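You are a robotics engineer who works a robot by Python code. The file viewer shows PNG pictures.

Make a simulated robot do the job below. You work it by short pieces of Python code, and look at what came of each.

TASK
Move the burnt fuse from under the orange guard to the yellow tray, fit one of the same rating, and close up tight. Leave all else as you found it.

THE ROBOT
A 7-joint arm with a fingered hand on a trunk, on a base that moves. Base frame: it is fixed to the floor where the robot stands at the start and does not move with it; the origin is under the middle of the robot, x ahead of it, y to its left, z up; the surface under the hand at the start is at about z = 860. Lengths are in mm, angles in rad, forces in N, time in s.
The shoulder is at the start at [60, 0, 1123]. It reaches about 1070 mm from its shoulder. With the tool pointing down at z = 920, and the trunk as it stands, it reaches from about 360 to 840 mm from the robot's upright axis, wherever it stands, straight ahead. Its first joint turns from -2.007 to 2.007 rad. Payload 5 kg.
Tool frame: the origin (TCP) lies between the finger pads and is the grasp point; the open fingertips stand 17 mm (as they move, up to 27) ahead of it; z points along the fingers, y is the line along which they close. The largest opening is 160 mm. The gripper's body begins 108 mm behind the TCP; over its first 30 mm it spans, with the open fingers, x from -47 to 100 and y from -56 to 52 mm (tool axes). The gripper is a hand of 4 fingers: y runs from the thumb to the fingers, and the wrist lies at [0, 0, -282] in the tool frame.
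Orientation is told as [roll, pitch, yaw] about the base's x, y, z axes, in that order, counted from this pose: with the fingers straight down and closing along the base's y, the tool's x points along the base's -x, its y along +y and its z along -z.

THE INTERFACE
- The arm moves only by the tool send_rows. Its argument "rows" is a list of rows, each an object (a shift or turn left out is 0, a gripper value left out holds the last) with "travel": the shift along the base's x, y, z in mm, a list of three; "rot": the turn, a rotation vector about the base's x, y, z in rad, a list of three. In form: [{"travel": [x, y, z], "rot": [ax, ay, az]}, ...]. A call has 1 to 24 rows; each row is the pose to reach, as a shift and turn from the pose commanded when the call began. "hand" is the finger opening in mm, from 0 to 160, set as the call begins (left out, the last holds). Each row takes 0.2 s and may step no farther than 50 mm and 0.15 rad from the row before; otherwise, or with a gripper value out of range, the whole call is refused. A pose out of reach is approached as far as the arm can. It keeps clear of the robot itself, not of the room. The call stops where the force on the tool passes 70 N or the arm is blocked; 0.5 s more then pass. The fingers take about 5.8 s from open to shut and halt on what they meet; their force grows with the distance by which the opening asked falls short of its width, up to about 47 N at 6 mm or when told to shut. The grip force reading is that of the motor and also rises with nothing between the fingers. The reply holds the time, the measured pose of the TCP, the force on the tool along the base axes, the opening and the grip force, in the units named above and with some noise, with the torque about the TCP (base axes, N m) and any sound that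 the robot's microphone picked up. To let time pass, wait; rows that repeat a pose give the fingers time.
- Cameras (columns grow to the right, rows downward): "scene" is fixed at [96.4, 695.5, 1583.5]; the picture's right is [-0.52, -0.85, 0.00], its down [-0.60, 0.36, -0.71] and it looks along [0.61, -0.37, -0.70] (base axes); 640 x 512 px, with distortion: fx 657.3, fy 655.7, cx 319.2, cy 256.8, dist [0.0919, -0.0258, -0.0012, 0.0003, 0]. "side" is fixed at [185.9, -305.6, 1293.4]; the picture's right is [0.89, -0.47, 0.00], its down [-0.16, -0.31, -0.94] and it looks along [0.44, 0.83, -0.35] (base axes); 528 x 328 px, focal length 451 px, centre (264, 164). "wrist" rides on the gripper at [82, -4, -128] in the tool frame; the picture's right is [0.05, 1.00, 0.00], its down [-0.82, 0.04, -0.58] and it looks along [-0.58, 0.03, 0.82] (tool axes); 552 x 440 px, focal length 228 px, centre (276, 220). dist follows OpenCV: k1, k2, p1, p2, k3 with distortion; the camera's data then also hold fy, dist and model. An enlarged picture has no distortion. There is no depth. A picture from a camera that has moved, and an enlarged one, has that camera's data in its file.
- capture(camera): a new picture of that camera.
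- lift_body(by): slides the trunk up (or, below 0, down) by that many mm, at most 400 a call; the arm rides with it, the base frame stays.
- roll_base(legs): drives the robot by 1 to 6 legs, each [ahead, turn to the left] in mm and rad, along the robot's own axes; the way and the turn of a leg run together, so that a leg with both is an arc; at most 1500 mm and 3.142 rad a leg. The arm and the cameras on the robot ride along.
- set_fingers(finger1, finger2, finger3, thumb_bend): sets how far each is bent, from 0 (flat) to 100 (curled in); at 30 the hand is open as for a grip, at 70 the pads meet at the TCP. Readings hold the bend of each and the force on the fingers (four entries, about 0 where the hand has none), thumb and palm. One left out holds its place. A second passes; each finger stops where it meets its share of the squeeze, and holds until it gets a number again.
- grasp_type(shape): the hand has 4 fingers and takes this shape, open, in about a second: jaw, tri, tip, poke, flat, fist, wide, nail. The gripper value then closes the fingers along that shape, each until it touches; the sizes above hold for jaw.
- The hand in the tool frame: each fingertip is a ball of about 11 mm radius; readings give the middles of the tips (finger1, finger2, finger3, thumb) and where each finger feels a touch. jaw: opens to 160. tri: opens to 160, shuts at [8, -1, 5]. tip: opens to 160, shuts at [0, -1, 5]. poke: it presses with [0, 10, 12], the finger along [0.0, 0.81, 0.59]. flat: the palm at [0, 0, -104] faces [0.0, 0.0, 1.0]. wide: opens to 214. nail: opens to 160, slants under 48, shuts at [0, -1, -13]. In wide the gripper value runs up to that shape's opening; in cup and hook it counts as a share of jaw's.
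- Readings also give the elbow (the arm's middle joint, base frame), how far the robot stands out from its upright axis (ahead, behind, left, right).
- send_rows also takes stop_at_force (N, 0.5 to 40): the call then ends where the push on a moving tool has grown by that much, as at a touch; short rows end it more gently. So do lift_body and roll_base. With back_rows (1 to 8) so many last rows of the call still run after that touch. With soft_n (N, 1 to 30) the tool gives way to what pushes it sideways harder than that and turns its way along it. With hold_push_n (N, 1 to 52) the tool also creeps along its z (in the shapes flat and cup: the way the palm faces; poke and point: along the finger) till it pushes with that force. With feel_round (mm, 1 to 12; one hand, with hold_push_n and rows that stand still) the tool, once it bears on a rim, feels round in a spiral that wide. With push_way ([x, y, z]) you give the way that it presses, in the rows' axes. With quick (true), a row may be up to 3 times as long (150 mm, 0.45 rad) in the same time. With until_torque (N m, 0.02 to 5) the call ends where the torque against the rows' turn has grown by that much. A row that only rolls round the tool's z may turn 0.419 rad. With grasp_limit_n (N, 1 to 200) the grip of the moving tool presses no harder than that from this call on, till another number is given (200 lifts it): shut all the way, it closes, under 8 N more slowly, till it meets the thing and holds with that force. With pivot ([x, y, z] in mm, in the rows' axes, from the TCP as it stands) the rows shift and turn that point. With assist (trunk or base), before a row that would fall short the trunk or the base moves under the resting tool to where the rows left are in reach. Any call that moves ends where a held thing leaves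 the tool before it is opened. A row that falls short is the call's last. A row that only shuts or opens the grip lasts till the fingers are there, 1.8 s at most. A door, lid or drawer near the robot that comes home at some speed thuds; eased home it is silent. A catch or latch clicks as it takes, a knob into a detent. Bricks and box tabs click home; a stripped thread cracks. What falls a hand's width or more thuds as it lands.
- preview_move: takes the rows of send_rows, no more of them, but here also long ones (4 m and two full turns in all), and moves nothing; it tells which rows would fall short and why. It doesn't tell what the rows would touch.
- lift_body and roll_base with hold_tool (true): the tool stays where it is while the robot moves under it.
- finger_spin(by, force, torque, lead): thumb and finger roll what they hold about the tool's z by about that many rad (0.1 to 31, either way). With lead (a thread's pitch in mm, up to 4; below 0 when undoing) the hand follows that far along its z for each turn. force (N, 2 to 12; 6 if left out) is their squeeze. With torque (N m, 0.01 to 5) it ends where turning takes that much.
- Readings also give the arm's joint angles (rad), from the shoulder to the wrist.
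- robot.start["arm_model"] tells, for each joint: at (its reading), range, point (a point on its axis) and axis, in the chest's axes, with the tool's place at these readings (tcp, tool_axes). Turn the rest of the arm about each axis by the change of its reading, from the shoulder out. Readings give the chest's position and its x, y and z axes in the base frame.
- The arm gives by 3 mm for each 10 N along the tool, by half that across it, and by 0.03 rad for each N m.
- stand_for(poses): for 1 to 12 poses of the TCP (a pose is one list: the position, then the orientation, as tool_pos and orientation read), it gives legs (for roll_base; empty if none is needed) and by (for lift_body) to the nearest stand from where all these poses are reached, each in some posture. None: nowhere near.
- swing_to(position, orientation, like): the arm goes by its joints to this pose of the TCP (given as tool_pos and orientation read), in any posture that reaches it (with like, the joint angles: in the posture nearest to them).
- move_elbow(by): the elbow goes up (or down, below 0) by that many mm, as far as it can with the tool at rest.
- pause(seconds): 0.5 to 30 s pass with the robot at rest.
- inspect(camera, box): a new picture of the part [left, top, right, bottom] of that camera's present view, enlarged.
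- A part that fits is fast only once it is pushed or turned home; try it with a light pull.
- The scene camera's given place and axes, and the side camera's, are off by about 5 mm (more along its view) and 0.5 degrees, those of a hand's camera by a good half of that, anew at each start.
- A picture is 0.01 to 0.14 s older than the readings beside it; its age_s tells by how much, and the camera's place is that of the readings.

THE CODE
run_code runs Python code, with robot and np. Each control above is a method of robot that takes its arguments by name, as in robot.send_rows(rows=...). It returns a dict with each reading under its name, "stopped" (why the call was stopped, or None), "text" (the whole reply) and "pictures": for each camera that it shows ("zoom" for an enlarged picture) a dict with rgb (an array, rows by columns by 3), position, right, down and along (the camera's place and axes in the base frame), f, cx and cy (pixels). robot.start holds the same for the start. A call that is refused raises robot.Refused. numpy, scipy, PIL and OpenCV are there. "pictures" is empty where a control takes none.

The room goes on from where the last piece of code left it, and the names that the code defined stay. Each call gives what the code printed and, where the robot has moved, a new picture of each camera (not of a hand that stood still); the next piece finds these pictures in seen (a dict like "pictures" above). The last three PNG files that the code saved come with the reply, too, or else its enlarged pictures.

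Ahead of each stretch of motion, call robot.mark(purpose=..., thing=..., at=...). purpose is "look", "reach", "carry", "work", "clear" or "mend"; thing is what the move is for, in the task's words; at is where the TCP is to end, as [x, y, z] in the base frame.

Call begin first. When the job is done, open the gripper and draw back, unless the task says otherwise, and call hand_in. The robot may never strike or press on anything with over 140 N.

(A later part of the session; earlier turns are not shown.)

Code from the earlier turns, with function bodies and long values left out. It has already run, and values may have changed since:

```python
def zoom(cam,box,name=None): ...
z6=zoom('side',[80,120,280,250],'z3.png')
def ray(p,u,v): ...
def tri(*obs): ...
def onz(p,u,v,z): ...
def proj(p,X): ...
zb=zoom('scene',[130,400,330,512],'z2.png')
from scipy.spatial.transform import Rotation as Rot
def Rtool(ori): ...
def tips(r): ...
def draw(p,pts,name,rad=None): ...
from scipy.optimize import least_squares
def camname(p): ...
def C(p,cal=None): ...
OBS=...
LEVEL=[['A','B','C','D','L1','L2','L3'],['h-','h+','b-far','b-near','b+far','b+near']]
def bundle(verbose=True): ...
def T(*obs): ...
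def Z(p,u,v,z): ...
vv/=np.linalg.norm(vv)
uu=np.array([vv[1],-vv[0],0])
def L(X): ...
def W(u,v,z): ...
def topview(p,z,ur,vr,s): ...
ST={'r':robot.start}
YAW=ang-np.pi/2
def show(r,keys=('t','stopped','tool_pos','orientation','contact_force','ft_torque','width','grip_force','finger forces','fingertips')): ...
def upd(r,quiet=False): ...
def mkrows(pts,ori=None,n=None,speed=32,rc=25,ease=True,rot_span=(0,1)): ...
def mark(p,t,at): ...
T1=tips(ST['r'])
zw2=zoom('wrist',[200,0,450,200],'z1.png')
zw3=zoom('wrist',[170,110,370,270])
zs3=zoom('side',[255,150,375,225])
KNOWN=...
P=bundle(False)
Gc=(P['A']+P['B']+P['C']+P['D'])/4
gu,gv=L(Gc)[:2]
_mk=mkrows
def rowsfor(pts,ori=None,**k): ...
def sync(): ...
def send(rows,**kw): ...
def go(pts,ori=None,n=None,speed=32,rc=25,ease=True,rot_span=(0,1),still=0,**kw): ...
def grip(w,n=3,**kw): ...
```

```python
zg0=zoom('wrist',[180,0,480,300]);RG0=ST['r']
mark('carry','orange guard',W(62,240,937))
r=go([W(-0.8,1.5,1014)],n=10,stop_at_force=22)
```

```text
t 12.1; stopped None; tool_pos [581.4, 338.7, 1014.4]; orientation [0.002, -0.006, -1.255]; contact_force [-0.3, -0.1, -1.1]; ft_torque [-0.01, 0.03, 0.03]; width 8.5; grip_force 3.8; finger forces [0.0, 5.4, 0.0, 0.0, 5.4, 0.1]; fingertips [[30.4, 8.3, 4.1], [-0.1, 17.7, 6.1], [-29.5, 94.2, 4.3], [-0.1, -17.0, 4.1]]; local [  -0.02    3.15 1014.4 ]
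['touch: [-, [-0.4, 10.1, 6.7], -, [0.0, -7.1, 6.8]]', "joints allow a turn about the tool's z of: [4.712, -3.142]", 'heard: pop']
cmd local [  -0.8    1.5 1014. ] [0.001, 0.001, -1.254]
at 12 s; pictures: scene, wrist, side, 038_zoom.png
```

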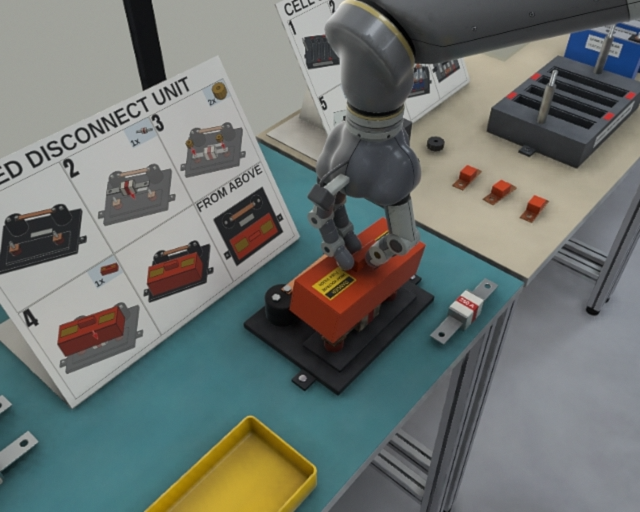

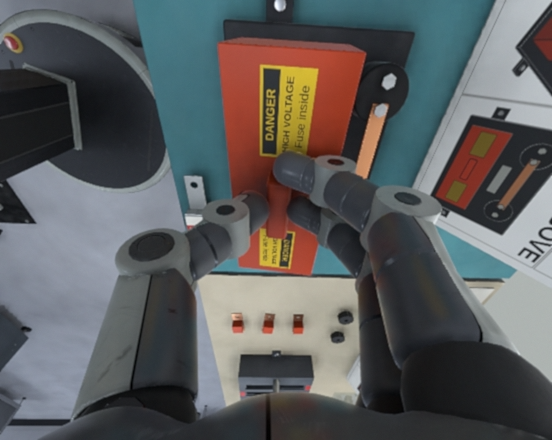

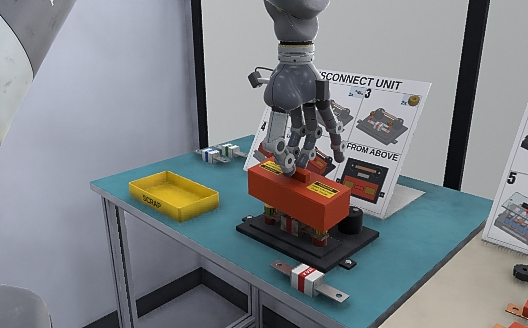

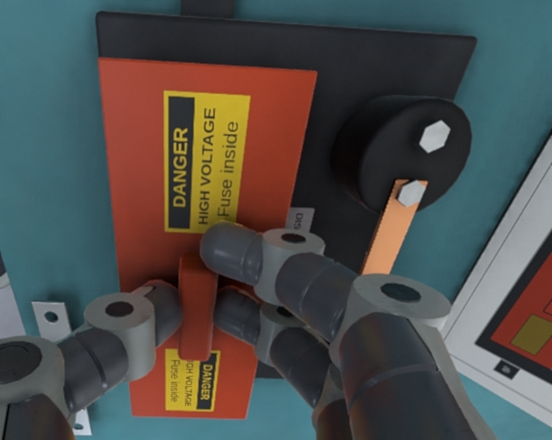

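```python
zq1=zoom('scene',[270,220,450,380],'z1.png')
zq2=zoom('side',[225,150,385,270],'z2.png')
zq3=zoom('wrist',[150,20,450,290],'z3.png')
```

```text
at 12 s; pictures: z1.png, z2.png, z3.png
```

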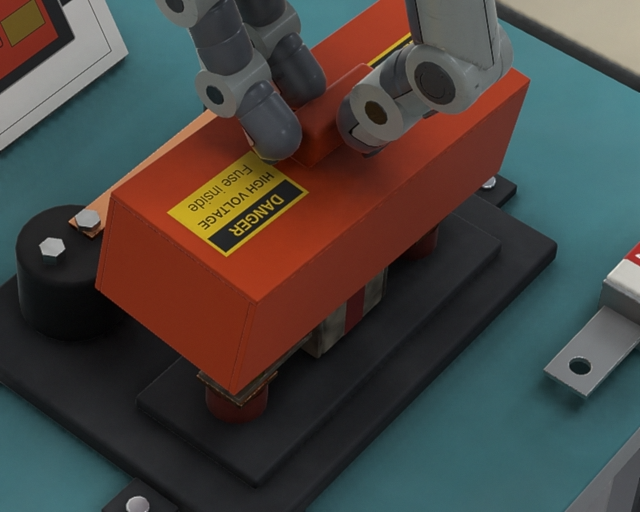

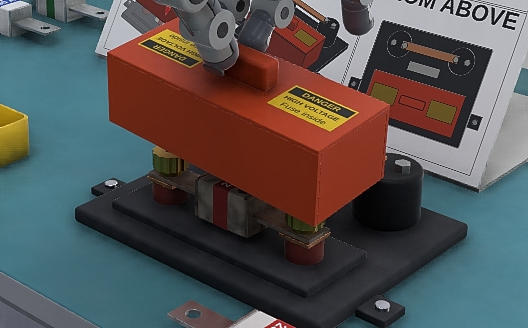

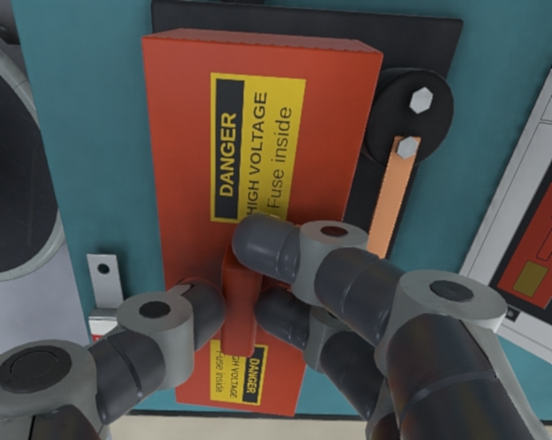

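```python
GM={'A':(36.7,-90.8,0),'B':(-36.7,-90.8,0),'C':(-36.7,90.8,0),'D':(36.7,90.8,0)}
GM.update({k+'b':(v[0],v[1],-57) for k,v in list(GM.items())})
BL=np.array([uu,vv,[0,0,1]]).T
def fitpose(model,obs,x0):
    obs=[(n,C(p),u,v) for n,p,u,v in obs]
    def pt(x,m): return W(*(x[:3]+Rot.from_rotvec(x[3:]).apply(m)))
    def res(x):
        r=[]
        for n,q,u,v in obs:
            X=pt(x,model[n]);r+=list((proj(q,X)-[u,v])*((X-q['position'])@q['along'])/q['f'])
        return np.array(r)
    s=least_squares(res,np.array(x0,float));print('pose',s.x[:3],np.round(s.x[3:],3).tolist(),'rms',np.sqrt(np.mean(s.fun**2)).round(2))
    return s.x,{k:L(pt(s.x,m)) for k,m in model.items()}
x,pts=fitpose(GM,[('B',zq1,530,78),('C',zq1,257,302),('D',zq1,109,194),('Cb',zq1,233,396),('Db',zq1,95,287),('A',zq2,389,104),('B',zq2,319,151),('C',zq2,107,53),('Cb',zq2,109,119),('Bb',zq2,316,227),('Ab',zq2,383,177),('C',zq3,143,37),('D',zq3,383,53),('A',zq3,295,416),('B',zq3,176,402)],[0,0,995,0,0,0])
print(pts)
```

```text
pose [  3.93  -1.83 988.79] [0.092, -0.106, 0.0] rms 0.89
{'A': array([ 40.89, -92.41, 984.38]), 'B': array([-32.1 , -92.07, 976.59]), 'C': array([-33.03,  88.76, 993.21]), 'D': array([  39.95,   88.42, 1001.  ]), 'Ab': array([ 46.93, -87.19, 927.94]), 'Bb': array([-26.05, -86.86, 920.15]), 'Cb': array([-26.99,  93.98, 936.77]), 'Db': array([ 46.  ,  93.64, 944.56])}
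at 12 s; pictures: none, as the robot has not moved
```

```python
path=[W(0,2,1036),W(5,180,1032),W(56,240,995),W(56,240,962)]
print(robot.preview_move(rows=rowsfor(path,[0,0,YAW],n=20,rc=20))['text'])
r=go(path,[0,0,YAW],n=20,rc=20)
```

```text
every row is in reach
fingertips at the last pose, as now bent (base frame): [[561.0, 613.0, 958.0], [579.0, 587.0, 956.0], [660.0, 582.0, 958.0], [545.0, 577.0, 958.0]]
t 16.6; stopped stopped in row 20: the held thing left the tool; the commanded pose is now the measured one; tool_pos [560.7, 582.4, 961.2]; orientation [0.002, -0.006, -1.255]; contact_force [-0.7, 0.0, -1.0]; ft_torque [0.0, -0.02, -0.02]; width 8.9; grip_force 0.1; finger forces [0.0, 0.0, 0.1, 0.1, 0.0, 0.0]; fingertips [[30.3, 13.6, 6.2], [0.0, 14.2, 6.6], [-30.1, 118.4, -10.7], [-0.1, -17.0, 4.1]]; local [ 55.98 241.23 961.2 ]
["joints allow a turn about the tool's z of: [3.142, -2.967]", 'stopped in row 20: the held thing left the tool; the commanded pose is now the measured one']
cmd local [ 55.98 241.23 961.2 ] [0.002, -0.006, -1.255]
at 17 s; pictures: scene, wrist, side
```

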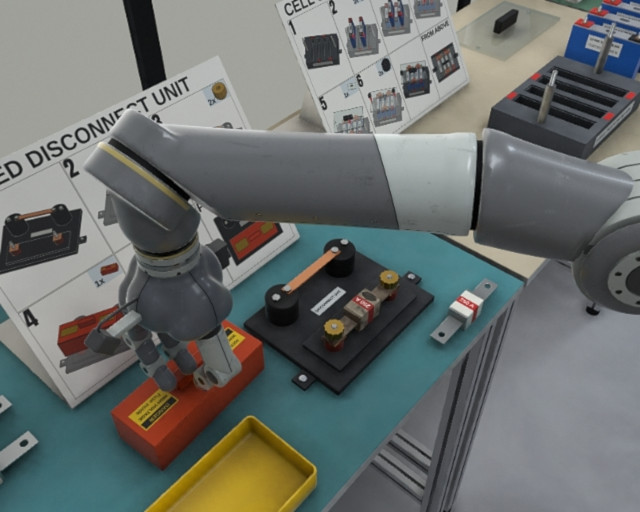

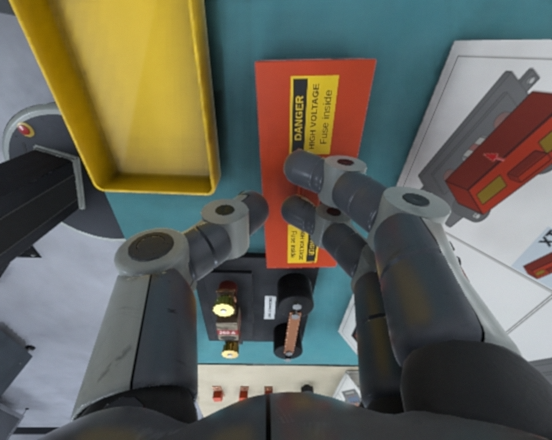

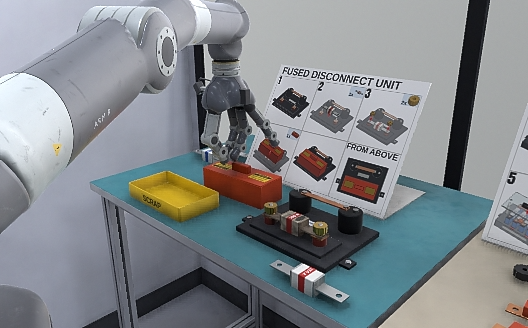

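```python
zn1=zoom('scene',[308,264,415,350],'z1.png')
zn2=zoom('side',[252,195,340,250],'z2.png')
zn3=zoom('wrist',[180,265,305,365],'z3.png')
```

```text
at 17 s; pictures: z1.png, z2.png, z3.png
```

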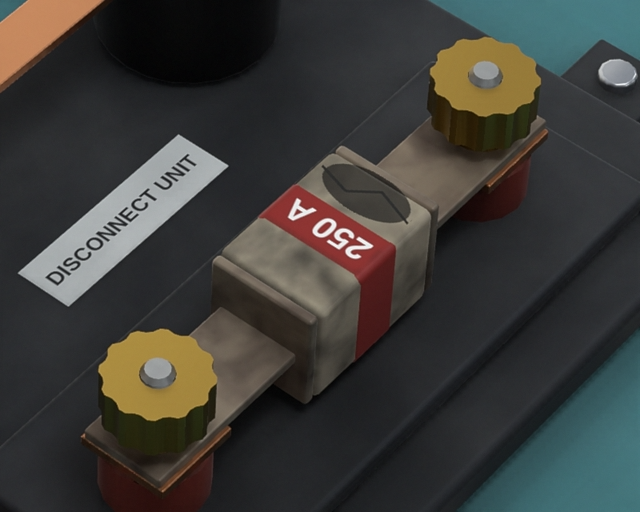

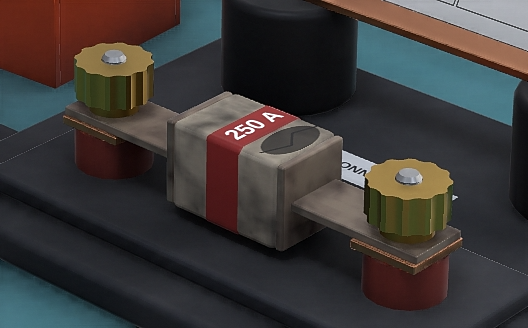

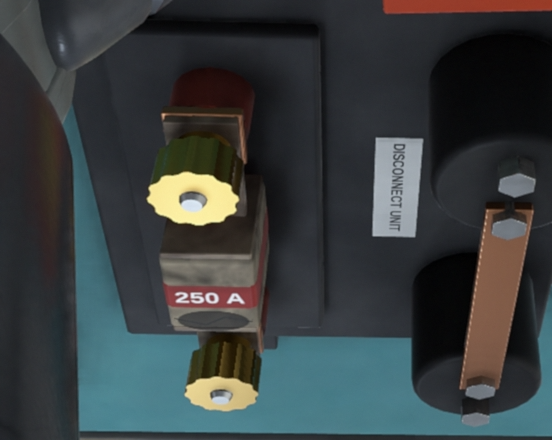

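```python
OBS['s+']=[(zn1,157,370),(zn2,113,55),(zn3,192,203)]
OBS['s-']=[(zn1,485,71),(zn2,409,174),(zn3,221,398)]
OBS['tab-'].append((zn1,618,73));OBS['bolt'].append((zn3,476,420));OBS['bolt2'].append((zn3,481,392))
LEVEL.append(['s+','s-'])
P=bundle(False)
for k in ['s+','s-','h+','h-','A','B','C','D','bolt']: print(k,L(P[k]),T(*OBS[k])[1])
for n,o in [('nut+ top',[(zn1,157,374),(zn2,113,60),(zn3,193,198)]),('nut- top',[(zn1,485,76),(zn2,408,180),(zn3,221,393)]),('blade- near',[(zn1,547,122),(zn2,416,262)]),('blade+ near',[(zn1,162,481),(zn2,65,108)]),('cap+ near',[(zn1,316,317),(zn2,168,121)]),('cap+ near bot',[(zn1,305,404),(zn2,168,201)]),('cap- near',[(zn1,437,209),(zn2,281,168)])]:
    X,e=T(*o);print(n,L(X),e)
q=C(zn1);print('dia',119*((P['s+']-q['position'])@q['along'])/q['f'])
q=C(zn2);s=((P['s-']-q['position'])@q['along'])/q['f'];print('dia',90*s,'mm/px',s, 'knurl h',36*s/0.88)
print(ST['r']['joint angles'],ST['r']['chest position'])
zgd=zoom('scene',[100,300,280,480],'z1.png');zgs=zoom('side',[190,145,300,215],'z2.png');zgw=zoom('wrist',[170,50,450,280],'z3.png')
```

```text
s+ [ -0.52  59.99 918.39] [0.27 0.16 0.38]
s- [ -0.32 -60.21 918.3 ] [0.24 0.12 0.23]
h+ [-99.05 -51.98 877.52] [0.36 0.17 0.41 0.38]
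h- [ -98.82 -171.98  877.5 ] [0.22 0.21 0.14]
A [ 35.98 -91.1  928.96] [0.59 0.17 0.66]
B [-37.34 -91.5  928.94] [0.51 0.38 0.5 ]
C [-37.69  90.57 929.  ] [0.57 0.35 0.32]
D [ 36.29  90.41 929.05] [0.11 0.32 0.34]
bolt [ 91.64 -72.91 918.69] [0.06 0.1  0.06]
nut+ top [ -0.51  59.94 916.8 ] [0.15 0.25 0.36]
nut- top [ -0.57 -60.21 916.54] [0.34 0.22 0.18]
blade- near [-11.73 -72.55 898.63] [0.37 0.37]
blade+ near [-11.99  71.26 899.64] [0.12 0.12]
cap+ near [-15.46  22.09 913.39] [0.39 0.39]
cap+ near bot [-14.66  23.26 884.11] [0.18 0.18]
cap- near [-14.98 -22.92 912.36] [0.29 0.29]
dia 26.070931937631467
dia 26.624260165347735 mm/px 0.29582511294830816 knurl h 12.101936438794425
[-0.857, 1.182, 0.019, 0.463, -0.592, 1.81, -0.016] [0.6, 1.1, 1122.8]
at 17 s; pictures: z1.png, z2.png, z3.png
```

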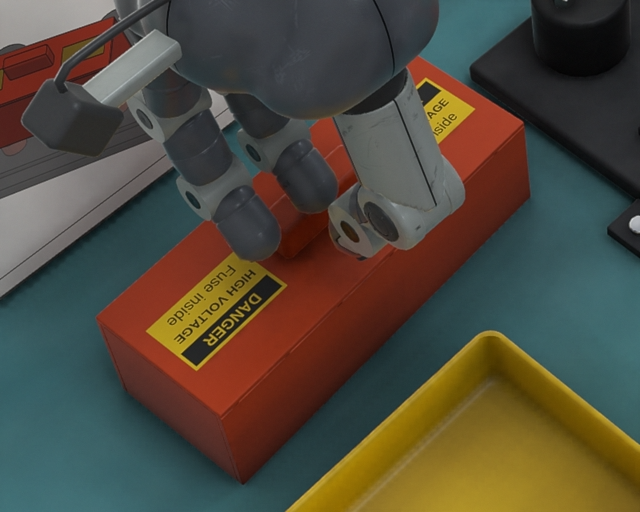

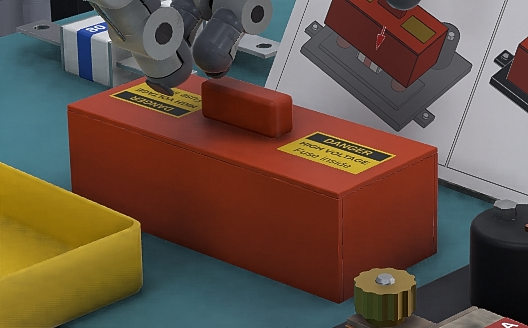

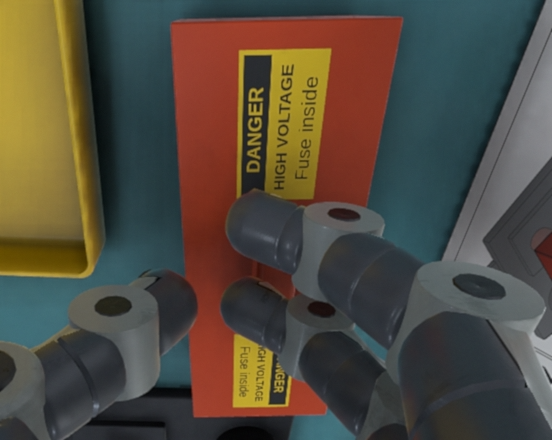

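```python
xg,pts=fitpose(GM,[('B',zgd,524,123),('C',zgd,219,418),('D',zgd,96,319),('Cb',zgd,243,484),('Bb',zgd,530,199),('A',zgs,437,148),('B',zgs,341,193),('C',zgs,67,105),('Bb',zgs,339,304),('Ab',zgs,436,254),('C',zgw,171,22),('D',zgw,403,18),('A',zgw,326,415),('B',zgw,193,417)],[60,240,917,0,0,0])
AM=robot.start['arm_model']
def fk(q):
    Rr=np.eye(3);t=np.zeros(3);J=[]
    for i in range(7):
        a=np.array(AM['axis'][i]);p=np.array(AM['point'][i]);Ri=Rot.from_rotvec(a/np.linalg.norm(a)*(q[i]-AM['at'][i])).as_matrix()
        J.append(Rr@p+t)
        t=Rr@(p-Ri@p)+t;Rr=Rr@Ri
    c=np.array(ST['r']['chest position'])
    return Rr@np.array(AM['tcp'])+t+c,Rr@np.array(AM['tool_axes']).T,np.array(J)+c
def ik(X,yaw,q0,j3=0.03):
    Rt=Rtool([0,0,yaw])
    def res(q):
        p,Rr,_=fk(q);return np.r_[(p-X)/100,Rot.from_matrix(Rr@Rt.T).as_rotvec(),(q[2]-j3)*0.1]
    return least_squares(res,q0).x
q0=np.array([-0.534, 0.616, 0.035, 1.452, -0.372, 1.265, -0.096])
for n,X in [('nut+',W(0,60,915)),('nut-',W(0,-60,915)),('fuse',W(0,0,905)),('spare',W(-99,-112,885)),('tray',W(-54,312,890)),('rest',W(-85,60,880))]:
    print(n,[np.round(ik(X,YAW,q0,j)[[0,6]],2) for j in (-0.3,0.03,0.3)])
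for d in (-np.pi,np.pi):
    tgt=W(0,60,915)-ST['cmd']
    rows=[{'travel':list(tgt*f),'rot':[0,0,d*f]} for f in np.linspace(1/24,1,24)]
    print(d,robot.preview_move(rows=rows)['text'])
print(RG0['bend'],ST['r']['bend'])
```

```text
pose [ 82.94 232.56 916.75] [-0.005, -0.0, 0.066] rms 0.77
nut+ [array([-0.86, -0.13]), array([-0.64,  0.05]), array([-0.46,  0.18])]
nut- [array([-0.69, -0.3 ]), array([-0.45, -0.12]), array([-0.26,  0.03])]
fuse [array([-0.78, -0.21]), array([-0.55, -0.02]), array([-0.36,  0.12])]
spare [array([-0.65, -0.31]), array([-0.38, -0.1 ]), array([-0.15,  0.06])]
tray [array([-1.17,  0.19]), array([-1.01,  0.34]), array([-0.88,  0.46])]
rest [array([-0.94, -0.04]), array([-0.69,  0.18]), array([-0.48,  0.35])]
-3.141592653589793 every row is in reach
fingertips at the last pose, as now bent (base frame): [[560.0, 359.0, 910.0], [551.0, 388.0, 910.0], [442.0, 384.0, 926.0], [580.0, 397.0, 912.0]]
3.141592653589793 every row is in reach
fingertips at the last pose, as now bent (base frame): [[560.0, 359.0, 910.0], [551.0, 388.0, 910.0], [442.0, 384.0, 926.0], [580.0, 397.0, 912.0]]
[71.0, 68.0, 13.0, 67.0] [68.0, 68.0, 7.0, 68.0]
at 17 s; pictures: scene, wrist, side
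```

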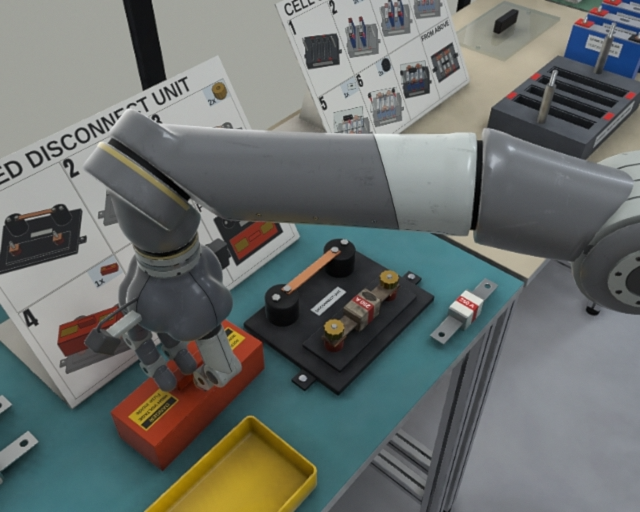

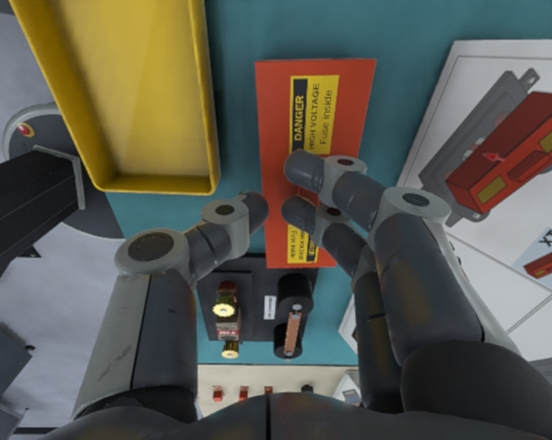

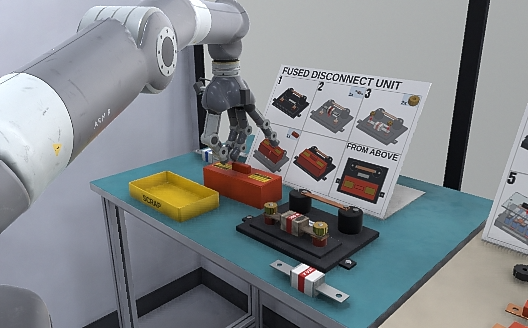

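```python
DZ=-1.2
SP=L(P['s+']);SM=L(P['s-'])
def ori(th): return [0,0,YAW+np.radians(th)]
def tcp_for(u,v,z,th,off=(0,-1.2)):
    X=W(u,v,z)-Rtool(ori(th))@np.array([off[0],off[1],0]);return X
mark('clear','orange guard',W(45,215,992))
r=go([W(54,238,985),W(45,215,992)],ori(6),n=4)
mark('reach','left thumb nut of the burnt fuse',tcp_for(SP[0],SP[1],915,40))
r=upd(robot.grasp_type(shape='tip'))
r=go([tcp_for(SP[0],SP[1],985,40),tcp_for(SP[0],SP[1],942,40)],ori(40),n=20,rc=40,hand=40)
```

```text
t 17.9; stopped None; tool_pos [559.4, 554.8, 993.8]; orientation [0.001, 0.002, -1.149]; contact_force [0.3, -1.1, -0.7]; ft_torque [0.03, -0.01, 0.04]; width 8.5; grip_force 0.1; finger forces [0.0, 0.1, 0.0, 0.0, 0.0, 0.0]; fingertips [[30.3, 13.6, 6.2], [0.0, 14.2, 6.6], [-30.0, 124.8, -14.8], [-0.1, -17.0, 4.1]]; local [ 46.17 215.4  993.8 ]
["joints allow a turn about the tool's z of: [3.316, -2.967]"]
cmd local [ 45. 215. 992.] [0.0, 0.0, -1.15]
t 18.8; stopped None; tool_pos [559.4, 554.8, 993.6]; orientation [0.001, 0.0, -1.149]; contact_force [0.6, -0.8, 0.3]; ft_torque [0.02, 0.01, 0.02]; width 159.8; grip_force 0.1; finger forces [0.0, 0.1, 0.1, 0.0, 0.1, 0.1]; fingertips [[29.9, 119.1, -8.9], [0.2, 88.8, 7.1], [-30.0, 124.8, -14.8], [0.1, -89.5, 6.0]]; local [ 46.17 215.4  993.6 ]
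[]
t 23.1; stopped None; tool_pos [564.6, 393.2, 943.2]; orientation [0.002, -0.001, -0.553]; contact_force [0.6, 0.0, 0.5]; ft_torque [0.01, 0.0, -0.01]; width 38.9; grip_force 0.1; finger forces [0.0, 0.1, 0.0, 0.0, 0.1, 0.1]; fingertips [[30.3, 125.0, -15.8], [-0.1, 29.7, 7.4], [-30.1, 122.9, -12.6], [0.2, -32.4, 4.3]]; local [  0.93  60.18 943.2 ]
["joints allow a turn about the tool's z of: [5.236, -2.618]"]
cmd local [  0.4   60.76 942.  ] [0.0, 0.0, -0.557]
at 23 s; pictures: scene, wrist, side
```

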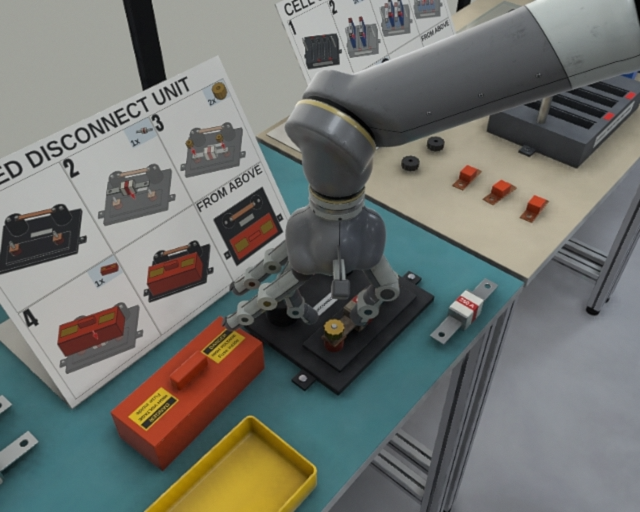

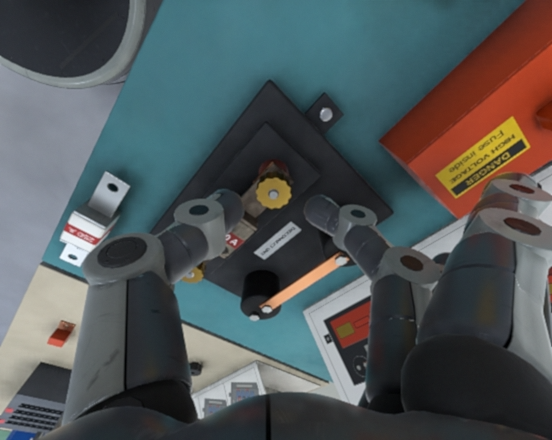

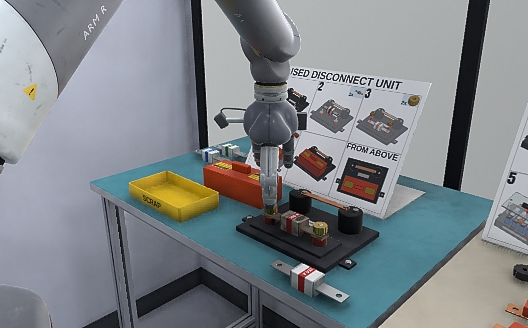

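```python
T2=tips(ST['r'])
zw4=zoom('wrist',[190,130,370,274]);draw(C(zw4),[T2[1],T2[3],P['s+']],'z1.png')
zs4=zoom('side',[226,175,314,230]);draw(C(zs4),[T2[1],T2[3]],'z2.png',10.5)
zc4=zoom('scene',[280,265,387,350]);draw(C(zc4),[T2[1],T2[3]],'z3.png',10.5)
```

```text
at 23 s; pictures: z1.png, z2.png, z3.png
```

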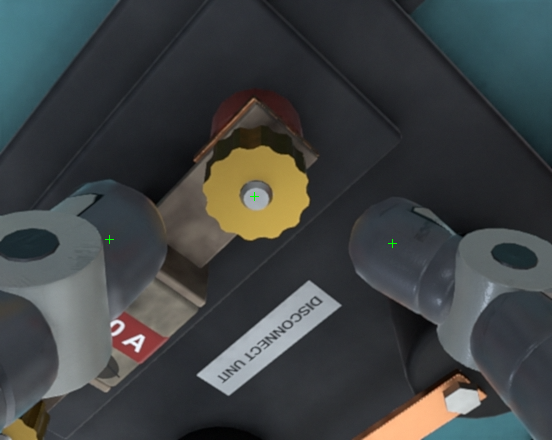

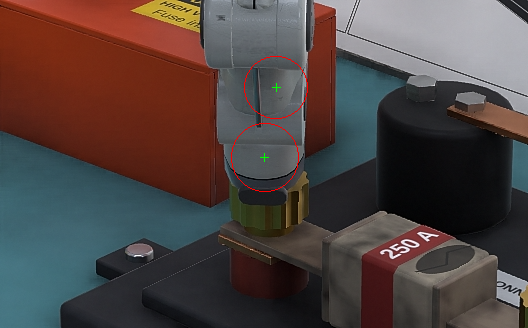

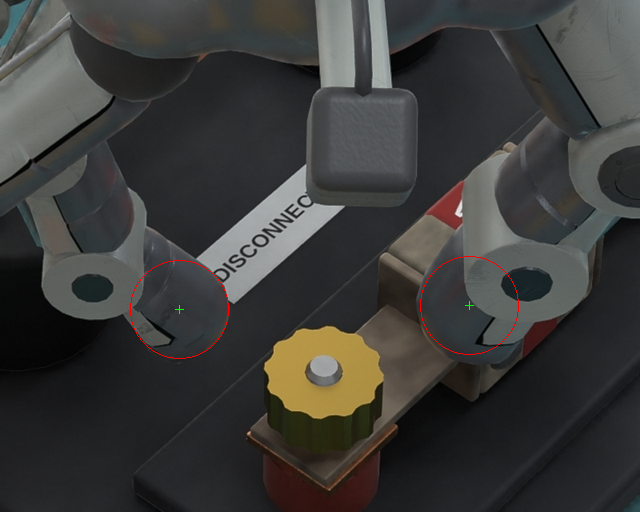

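```python
r=go([tcp_for(SP[0],SP[1],914.2,36)],ori(36),n=5,hand=34,stop_at_force=5)
if not r['stopped']:
    mark('work','left thumb nut of the burnt fuse',tcp_for(SP[0],SP[1],930,36))
    r=upd(robot.finger_spin(by=-6.28,force=8,lead=-1.5));print(r['bend'],[k for k in r if k not in robot.start])
    a=zoom('side',[252,195,340,250],'z1.png');b=zoom('scene',[280,265,387,350],'z2.png');c=zoom('wrist',[190,130,370,274],'z3.png')
```

```text
t 24.7; stopped None; tool_pos [564.3, 393.3, 914.6]; orientation [-0.003, 0.0, -0.621]; contact_force [-0.3, 0.1, -0.3]; ft_torque [0.03, 0.01, 0.01]; width 33.6; grip_force 0.0; finger forces [0.1, 0.0, 0.0, 0.0, 0.0, 0.2]; fingertips [[30.3, 125.0, -15.8], [0.4, 27.1, 6.1], [-29.7, 125.0, -15.3], [0.4, -30.1, 4.5]]; local [  0.68  60.36 914.6 ]
["joints allow a turn about the tool's z of: [5.061, -2.793]"]
cmd local [  0.45  60.7  914.2 ] [0.0, 0.0, -0.627]
t 43.8; stopped the grip shut on nothing; tool_pos [541.6, 381.4, 920.8]; orientation [0.052, 0.015, 0.955]; contact_force [0.2, -2.5, 0.5]; ft_torque [-0.03, -0.01, -0.06]; width 5.0; grip_force 17.7; finger forces [0.1, 0.0, 0.0, 0.1, 0.0, 0.0]; fingertips [[29.7, 111.0, -4.0], [0.4, -4.1, 1.9], [-30.3, 106.6, -0.6], [0.0, -21.8, 2.5]]; local [-24.6  56.1 920.8]
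['mean force: [-0.29, -5.35, 1.83]', 'fingers rolled: -1.169', 'strokes: 3']
[13.0, 75.0, 15.0, 65.0] ['mean force', 'fingers rolled', 'strokes']
at 44 s; pictures: scene, wrist, side, z1.png, z2.png, z3.png
```

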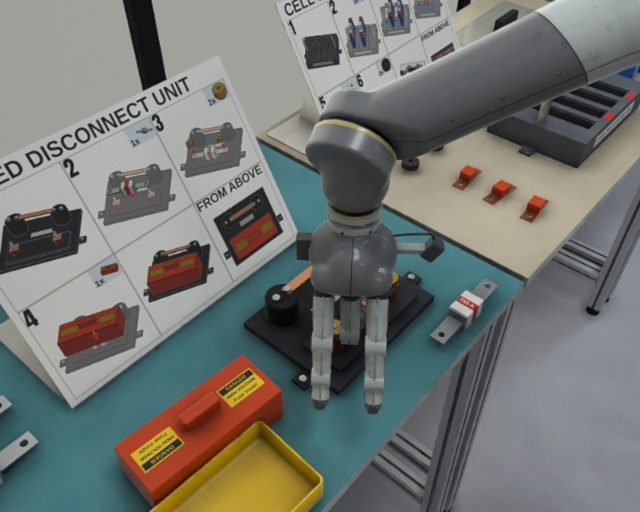

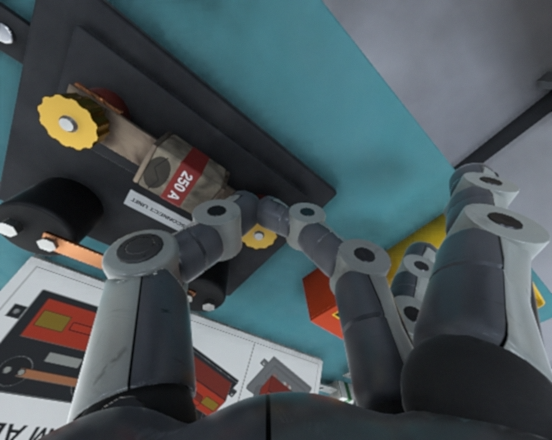

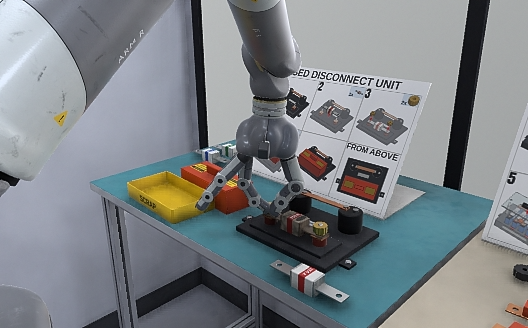

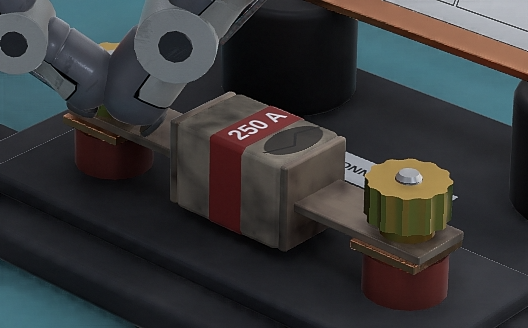

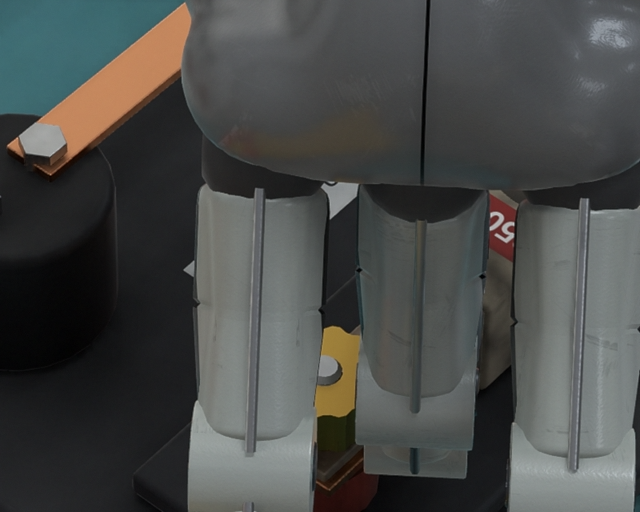

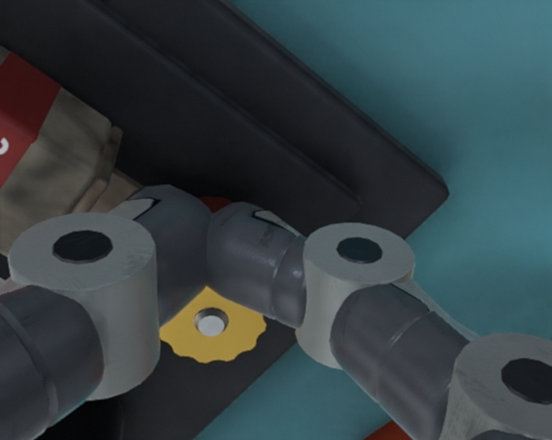

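```python
sync()
print(ST['r']['text'])
a=zoom('scene',[100,340,330,512],'z1.png');b=zoom('side',[110,135,270,235],'z2.png');c=zoom('wrist',[225,205,300,265],'z3.png')
```

```text
t: 43.8
tool_pos: [541.6, 381.4, 920.8]
orientation: [0.052, 0.015, 0.955]
contact_force: [0.2, -2.5, 0.5]
mean force: [-0.29, -5.35, 1.83]
ft_torque: [-0.03, -0.01, -0.06]
width: 5.0
grip_force: 17.7
shape: tip
bend: [13.0, 75.0, 15.0, 65.0]
finger forces: [0.1, 0.0, 0.0, 0.1, 0.0, 0.0]
fingertips: [[29.7, 111.0, -4.0], [0.4, -4.1, 1.9], [-30.3, 106.6, -0.6], [0.0, -21.8, 2.5]]
joint angles: [-0.295, 0.757, 0.527, 1.485, -0.693, 1.208, -1.962]
elbow: [331.4, 105.3, 1381.3]
trunk travel left (down, up): [-732.0, 258.0]
robot x, y, heading: [-0.9, 0.7, 0.001]
stands out: [620.0, 302.0, 485.0, 345.0]
chest position: [0.6, 0.7, 1122.8]
chest axes: [[1.0, 0.0, -0.0001], [0.0, 1.0, 0.0001], [0.0001, -0.0001, 1.0]]
fingers rolled: -1.169
strokes: 3
stopped: the grip shut on nothing
at 44 s; pictures: z1.png, z2.png, z3.png
```

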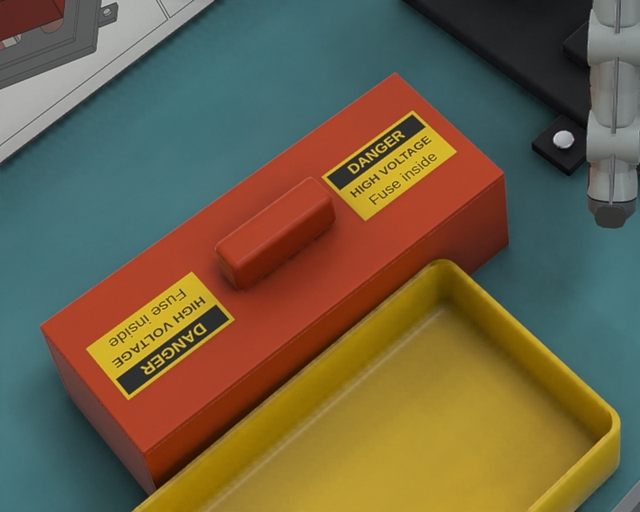

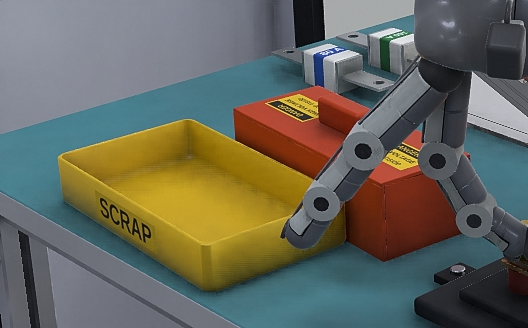

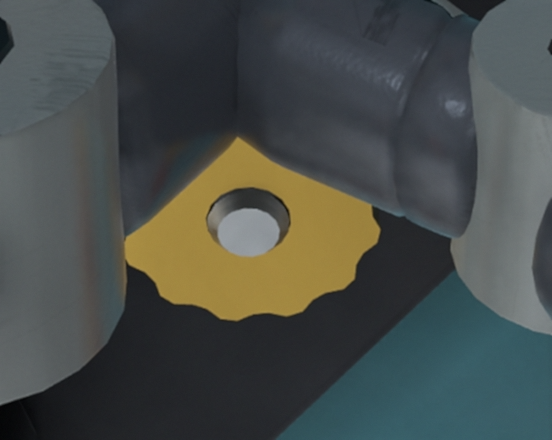

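```python
xg,pts=fitpose(GM,[('A',a,394,71),('B',a,505,173),('C',a,145,455),('D',a,39,327),('Bb',a,510,245),('B',b,384,184),('C',b,233,108),('D',b,317,86),('Bb',b,383,262)],[60,240,917,0,0,0]);print(pts)
print('tray was',L(Z(zb,385,204,894)),L(Z(zb,596,373,894)),L(Z(z6,134,157,894)),L(Z(z6,231,128,894)))
print('tray now',L(Z(a,443,260,894)),L(Z(a,620,418,894)),L(Z(b,58,155,894)),L(Z(b,189,119,894)))
print([L(t) for t in tips(ST['r'])])
print('spare',L(Z(zoom('scene',[410,268,517,353],'z1.png'),190,398,877.5)))
```

```text
pose [ 28.85 262.61 916.92] [0.002, 0.009, -0.085] rms 0.79
{'A': array([ 57.73, 169.02, 916.45]), 'B': array([-15.41, 175.24, 917.14]), 'C': array([ -0.03, 356.19, 917.38]), 'D': array([ 73.1 , 349.97, 916.7 ]), 'Ab': array([ 57.2 , 169.15, 859.45]), 'Bb': array([-15.93, 175.36, 860.14]), 'Cb': array([ -0.55, 356.31, 860.39]), 'Db': array([ 72.58, 350.09, 859.7 ])}
tray was [ -2.27 215.48 894.  ] [-105.85  214.81  894.  ] [-102.25  420.3   894.  ] [  2.46 417.73 894.  ]
tray now [-15.65 214.05 894.  ] [-118.88  218.71  894.  ] [-104.43  422.35  894.  ] [  0.6  414.15 894.  ]
[array([-114.32,  127.27,  931.01]), array([-22.56,  52.64, 918.7 ]), array([-63.7 , 159.64, 926.48]), array([-11.73,  38.7 , 917.17])]
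spare [-98.62 -52.11 877.5 ]
at 44 s; pictures: z1.png
```

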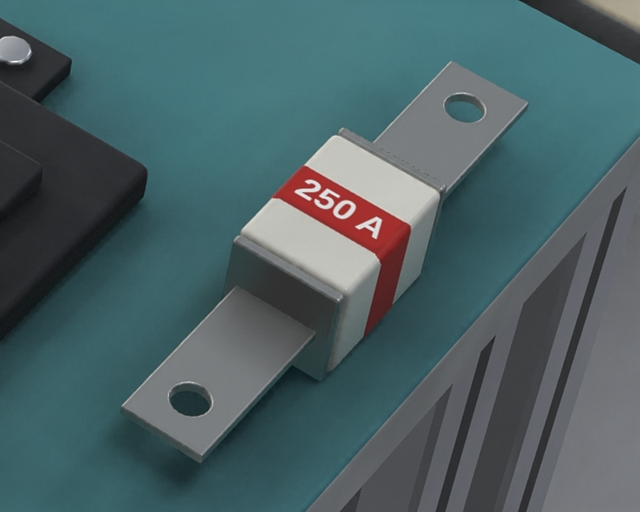

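```python
def curth(): return np.degrees(ST['cori'][2]-YAW)
def poserows(poses):
    Rc=Rot.from_euler('xyz',ST['cori']);rows=[];prev=0
    for X,th in poses:
        rv=(Rot.from_euler('xyz',ori(th))*Rc.inv()).as_rotvec()
        want=np.radians(th-curth())
        if abs(rv[2]-want)>3:
            n=np.linalg.norm(rv);rv=rv/n*(n-2*np.pi)
        rows.append({'travel':[float(a) for a in np.array(X)-ST['cmd']],'rot':[float(a) for a in rv]})
    return rows
def ease(n):
    t=(np.arange(n)+.5)/n;w=np.minimum(1,np.minimum(t,1-t)/0.25+0.25);return np.cumsum(w)/w.sum()
SPc=np.array([-0.3,60.2]);SMc=np.array([-0.2,-60.0])
mark('mend','left thumb nut of the burnt fuse',W(*SPc,915.5))
th0=curth();print(th0)
poses=[(W(-24.6,56,929),th0),(W(-20,57,940),th0-4),(W(-9,59,945),th0-12),(W(*SPc,945),th0-20)]
poses+=[(W(*SPc,945),th0-20+(-46-th0+20)*f) for f in ease(9)]
r=send(poserows(poses),hand=35)
r=go([W(*SPc,915.5)],ori(-46),n=5,stop_at_force=5)
print(r['bend'],r['joint angles'])
```

```text
126.62546810484177
t 46.9; stopped None; tool_pos [565.1, 395.6, 945.4]; orientation [0.001, -0.003, -2.063]; contact_force [-0.3, 0.3, 0.6]; ft_torque [-0.04, -0.05, 0.01]; width 34.4; grip_force 0.0; finger forces [0.1, 0.0, 0.0, 0.0, 0.1, 0.0]; fingertips [[30.2, 118.4, -8.8], [0.0, 27.5, 6.1], [-29.7, 124.9, -15.1], [0.0, -29.5, 4.2]]; local [  2.15  62.3  945.4 ]
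["joints allow a turn about the tool's z of: [3.665, -4.189]"]
cmd local [ -0.3  60.2 945. ] [0.0, 0.0, -2.058]
t 48.5; stopped None; tool_pos [564.6, 394.2, 915.7]; orientation [0.002, -0.006, -2.056]; contact_force [-0.1, 0.0, -1.1]; ft_torque [0.02, 0.03, 0.0]; width 34.4; grip_force 0.0; finger forces [0.0, 0.0, 0.0, 0.0, 0.0, 0.1]; fingertips [[29.4, 124.2, -14.8], [0.0, 27.5, 6.1], [-29.7, 124.9, -15.1], [0.0, -29.5, 4.2]]; local [  1.24  61.13 915.7 ]
["joints allow a turn about the tool's z of: [3.665, -4.189]"]
cmd local [ -0.3  60.2 915.5] [0.0, 0.0, -2.058]
[2.0, 61.0, 1.0, 61.0] [-0.73, 0.745, -0.099, 1.41, -0.241, 1.166, 0.782]
at 49 s; pictures: scene, wrist, side
```

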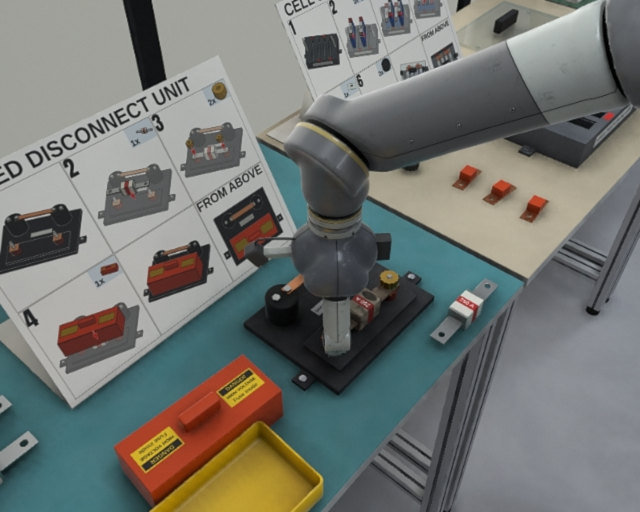

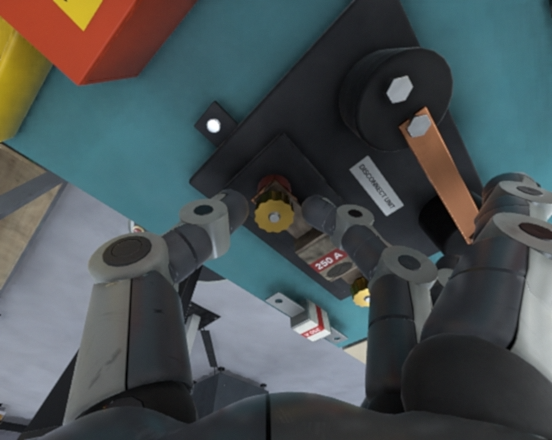

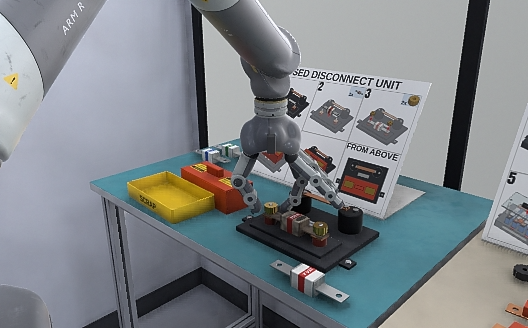

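```python
ST['cmd']=ST['cmd']+1.7*uu+1.2*vv
mark('work','left thumb nut of the burnt fuse',W(*SPc,930))
r=go([W(*SPc,915.5)],ori(-46),n=1,grasp_limit_n=30)
r=upd(robot.set_fingers(finger1=0,finger2=70,finger3=0,thumb_bend=70));print(r['bend'])
a=zoom('side',[240,175,328,230],'z1.png');c=zoom('wrist',[220,170,330,258],'z2.png')
```

```text
t 49.0; stopped None; tool_pos [562.8, 393.2, 914.8]; orientation [0.002, -0.004, -2.056]; contact_force [0.3, -0.4, 0.5]; ft_torque [-0.02, -0.01, -0.01]; width 34.4; grip_force 0.1; finger forces [0.0, 0.0, 0.1, 0.1, 0.0, 0.0]; fingertips [[29.4, 124.2, -14.8], [0.0, 27.5, 6.1], [-29.7, 124.9, -15.1], [0.0, -29.5, 4.2]]; local [ -0.78  60.73 914.8 ]
["joints allow a turn about the tool's z of: [3.665, -4.189]"]
cmd local [ -0.3  60.2 915.5] [0.0, 0.0, -2.058]
t 50.3; stopped None; tool_pos [557.6, 397.1, 917.9]; orientation [0.002, -0.004, -2.056]; contact_force [-11.0, 6.4, 4.0]; ft_torque [-0.13, -0.22, -0.02]; width 131.1; grip_force 19.4; finger forces [0.1, 15.5, 0.0, 0.0, 24.2, 0.0]; fingertips [[30.8, 125.5, -17.0], [-0.2, 28.6, 11.8], [-30.1, 127.3, -17.7], [0.7, -15.0, 6.1]]; local [ -4.51  66.06 917.9 ]
['mean force: [-4.74, 2.18, 2.37]', 'touch: [-, [-0.8, 22.8, 15.2], -, [-0.9, -5.1, 6.1]]']
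[0.0, 60.0, 0.0, 70.0]
at 50 s; pictures: scene, wrist, side, z1.png, z2.png
```

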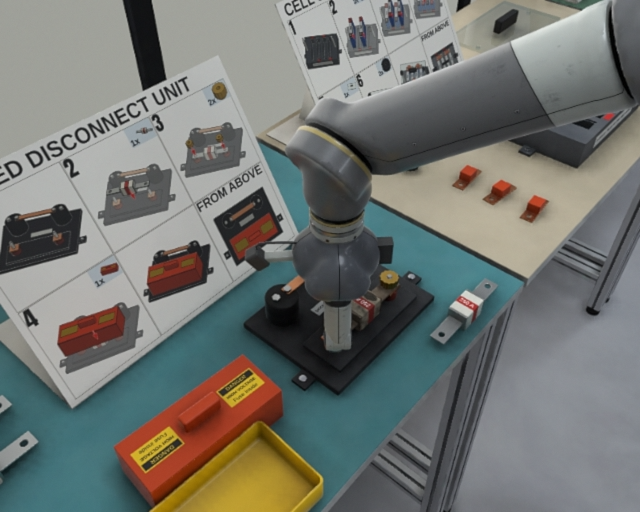

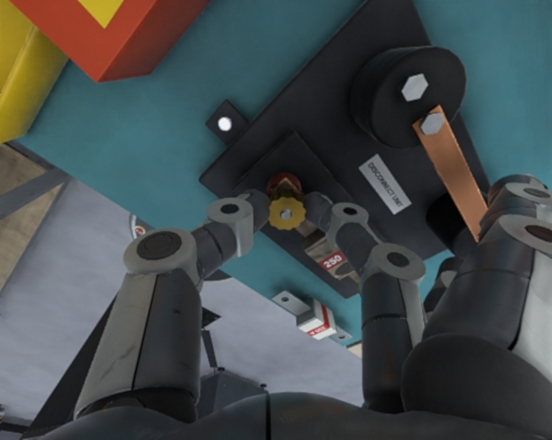

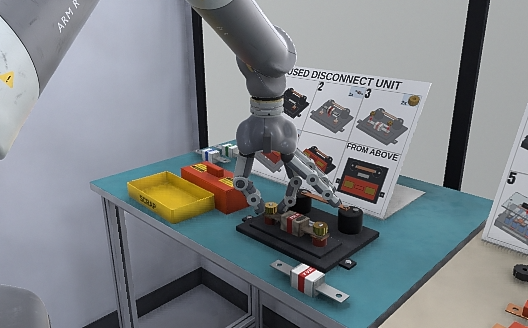

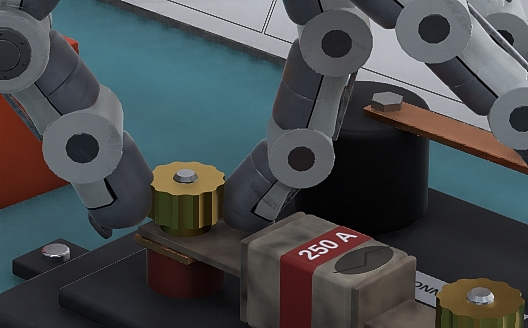

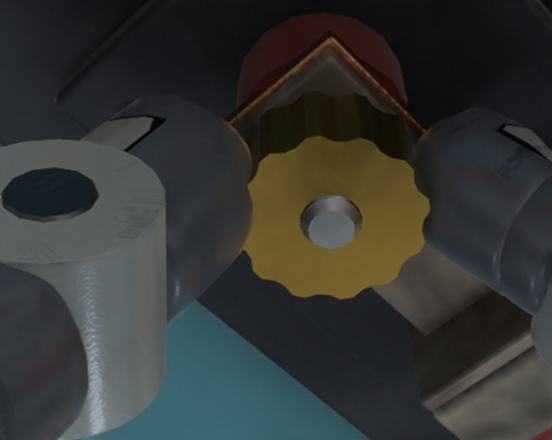

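```python
mark('mend','left thumb nut of the burnt fuse',W(*SPc,920.5))
r=upd(robot.set_fingers(finger2=60,thumb_bend=62));print(r['bend'])
r=go([W(*SPc,921)],ori(-46),n=2,grasp_limit_n=45)
```

```text
t 51.6; stopped None; tool_pos [563.1, 393.2, 914.9]; orientation [0.002, -0.005, -2.058]; contact_force [-0.5, 0.1, -0.5]; ft_torque [0.01, -0.02, 0.0]; width 146.1; grip_force 0.0; finger forces [0.0, 0.0, 0.0, 0.0, 0.0, 0.0]; fingertips [[30.8, 125.5, -17.0], [-0.2, 30.7, 5.5], [-30.1, 127.3, -17.7], [-0.5, -29.8, 4.2]]; local [ -0.49  60.64 914.9 ]
['mean force: [-3.05, 1.99, 0.8]']
[0.0, 60.0, 0.0, 61.0]
t 52.5; stopped None; tool_pos [563.1, 394.6, 921.2]; orientation [0.002, -0.005, -2.058]; contact_force [-0.3, 0.3, -0.8]; ft_torque [0.01, -0.04, -0.01]; width 144.7; grip_force 0.1; finger forces [0.0, 0.1, 0.0, 0.0, 0.1, 0.0]; fingertips [[30.8, 125.5, -17.0], [-0.2, 30.7, 5.5], [-30.1, 127.3, -17.7], [0.0, -28.9, 4.2]]; local [ -0.06  61.97 921.2 ]
["joints allow a turn about the tool's z of: [3.665, -4.189]"]
cmd local [ -0.3  60.2 921. ] [0.0, 0.0, -2.058]
at 52 s; pictures: scene, wrist, side
```

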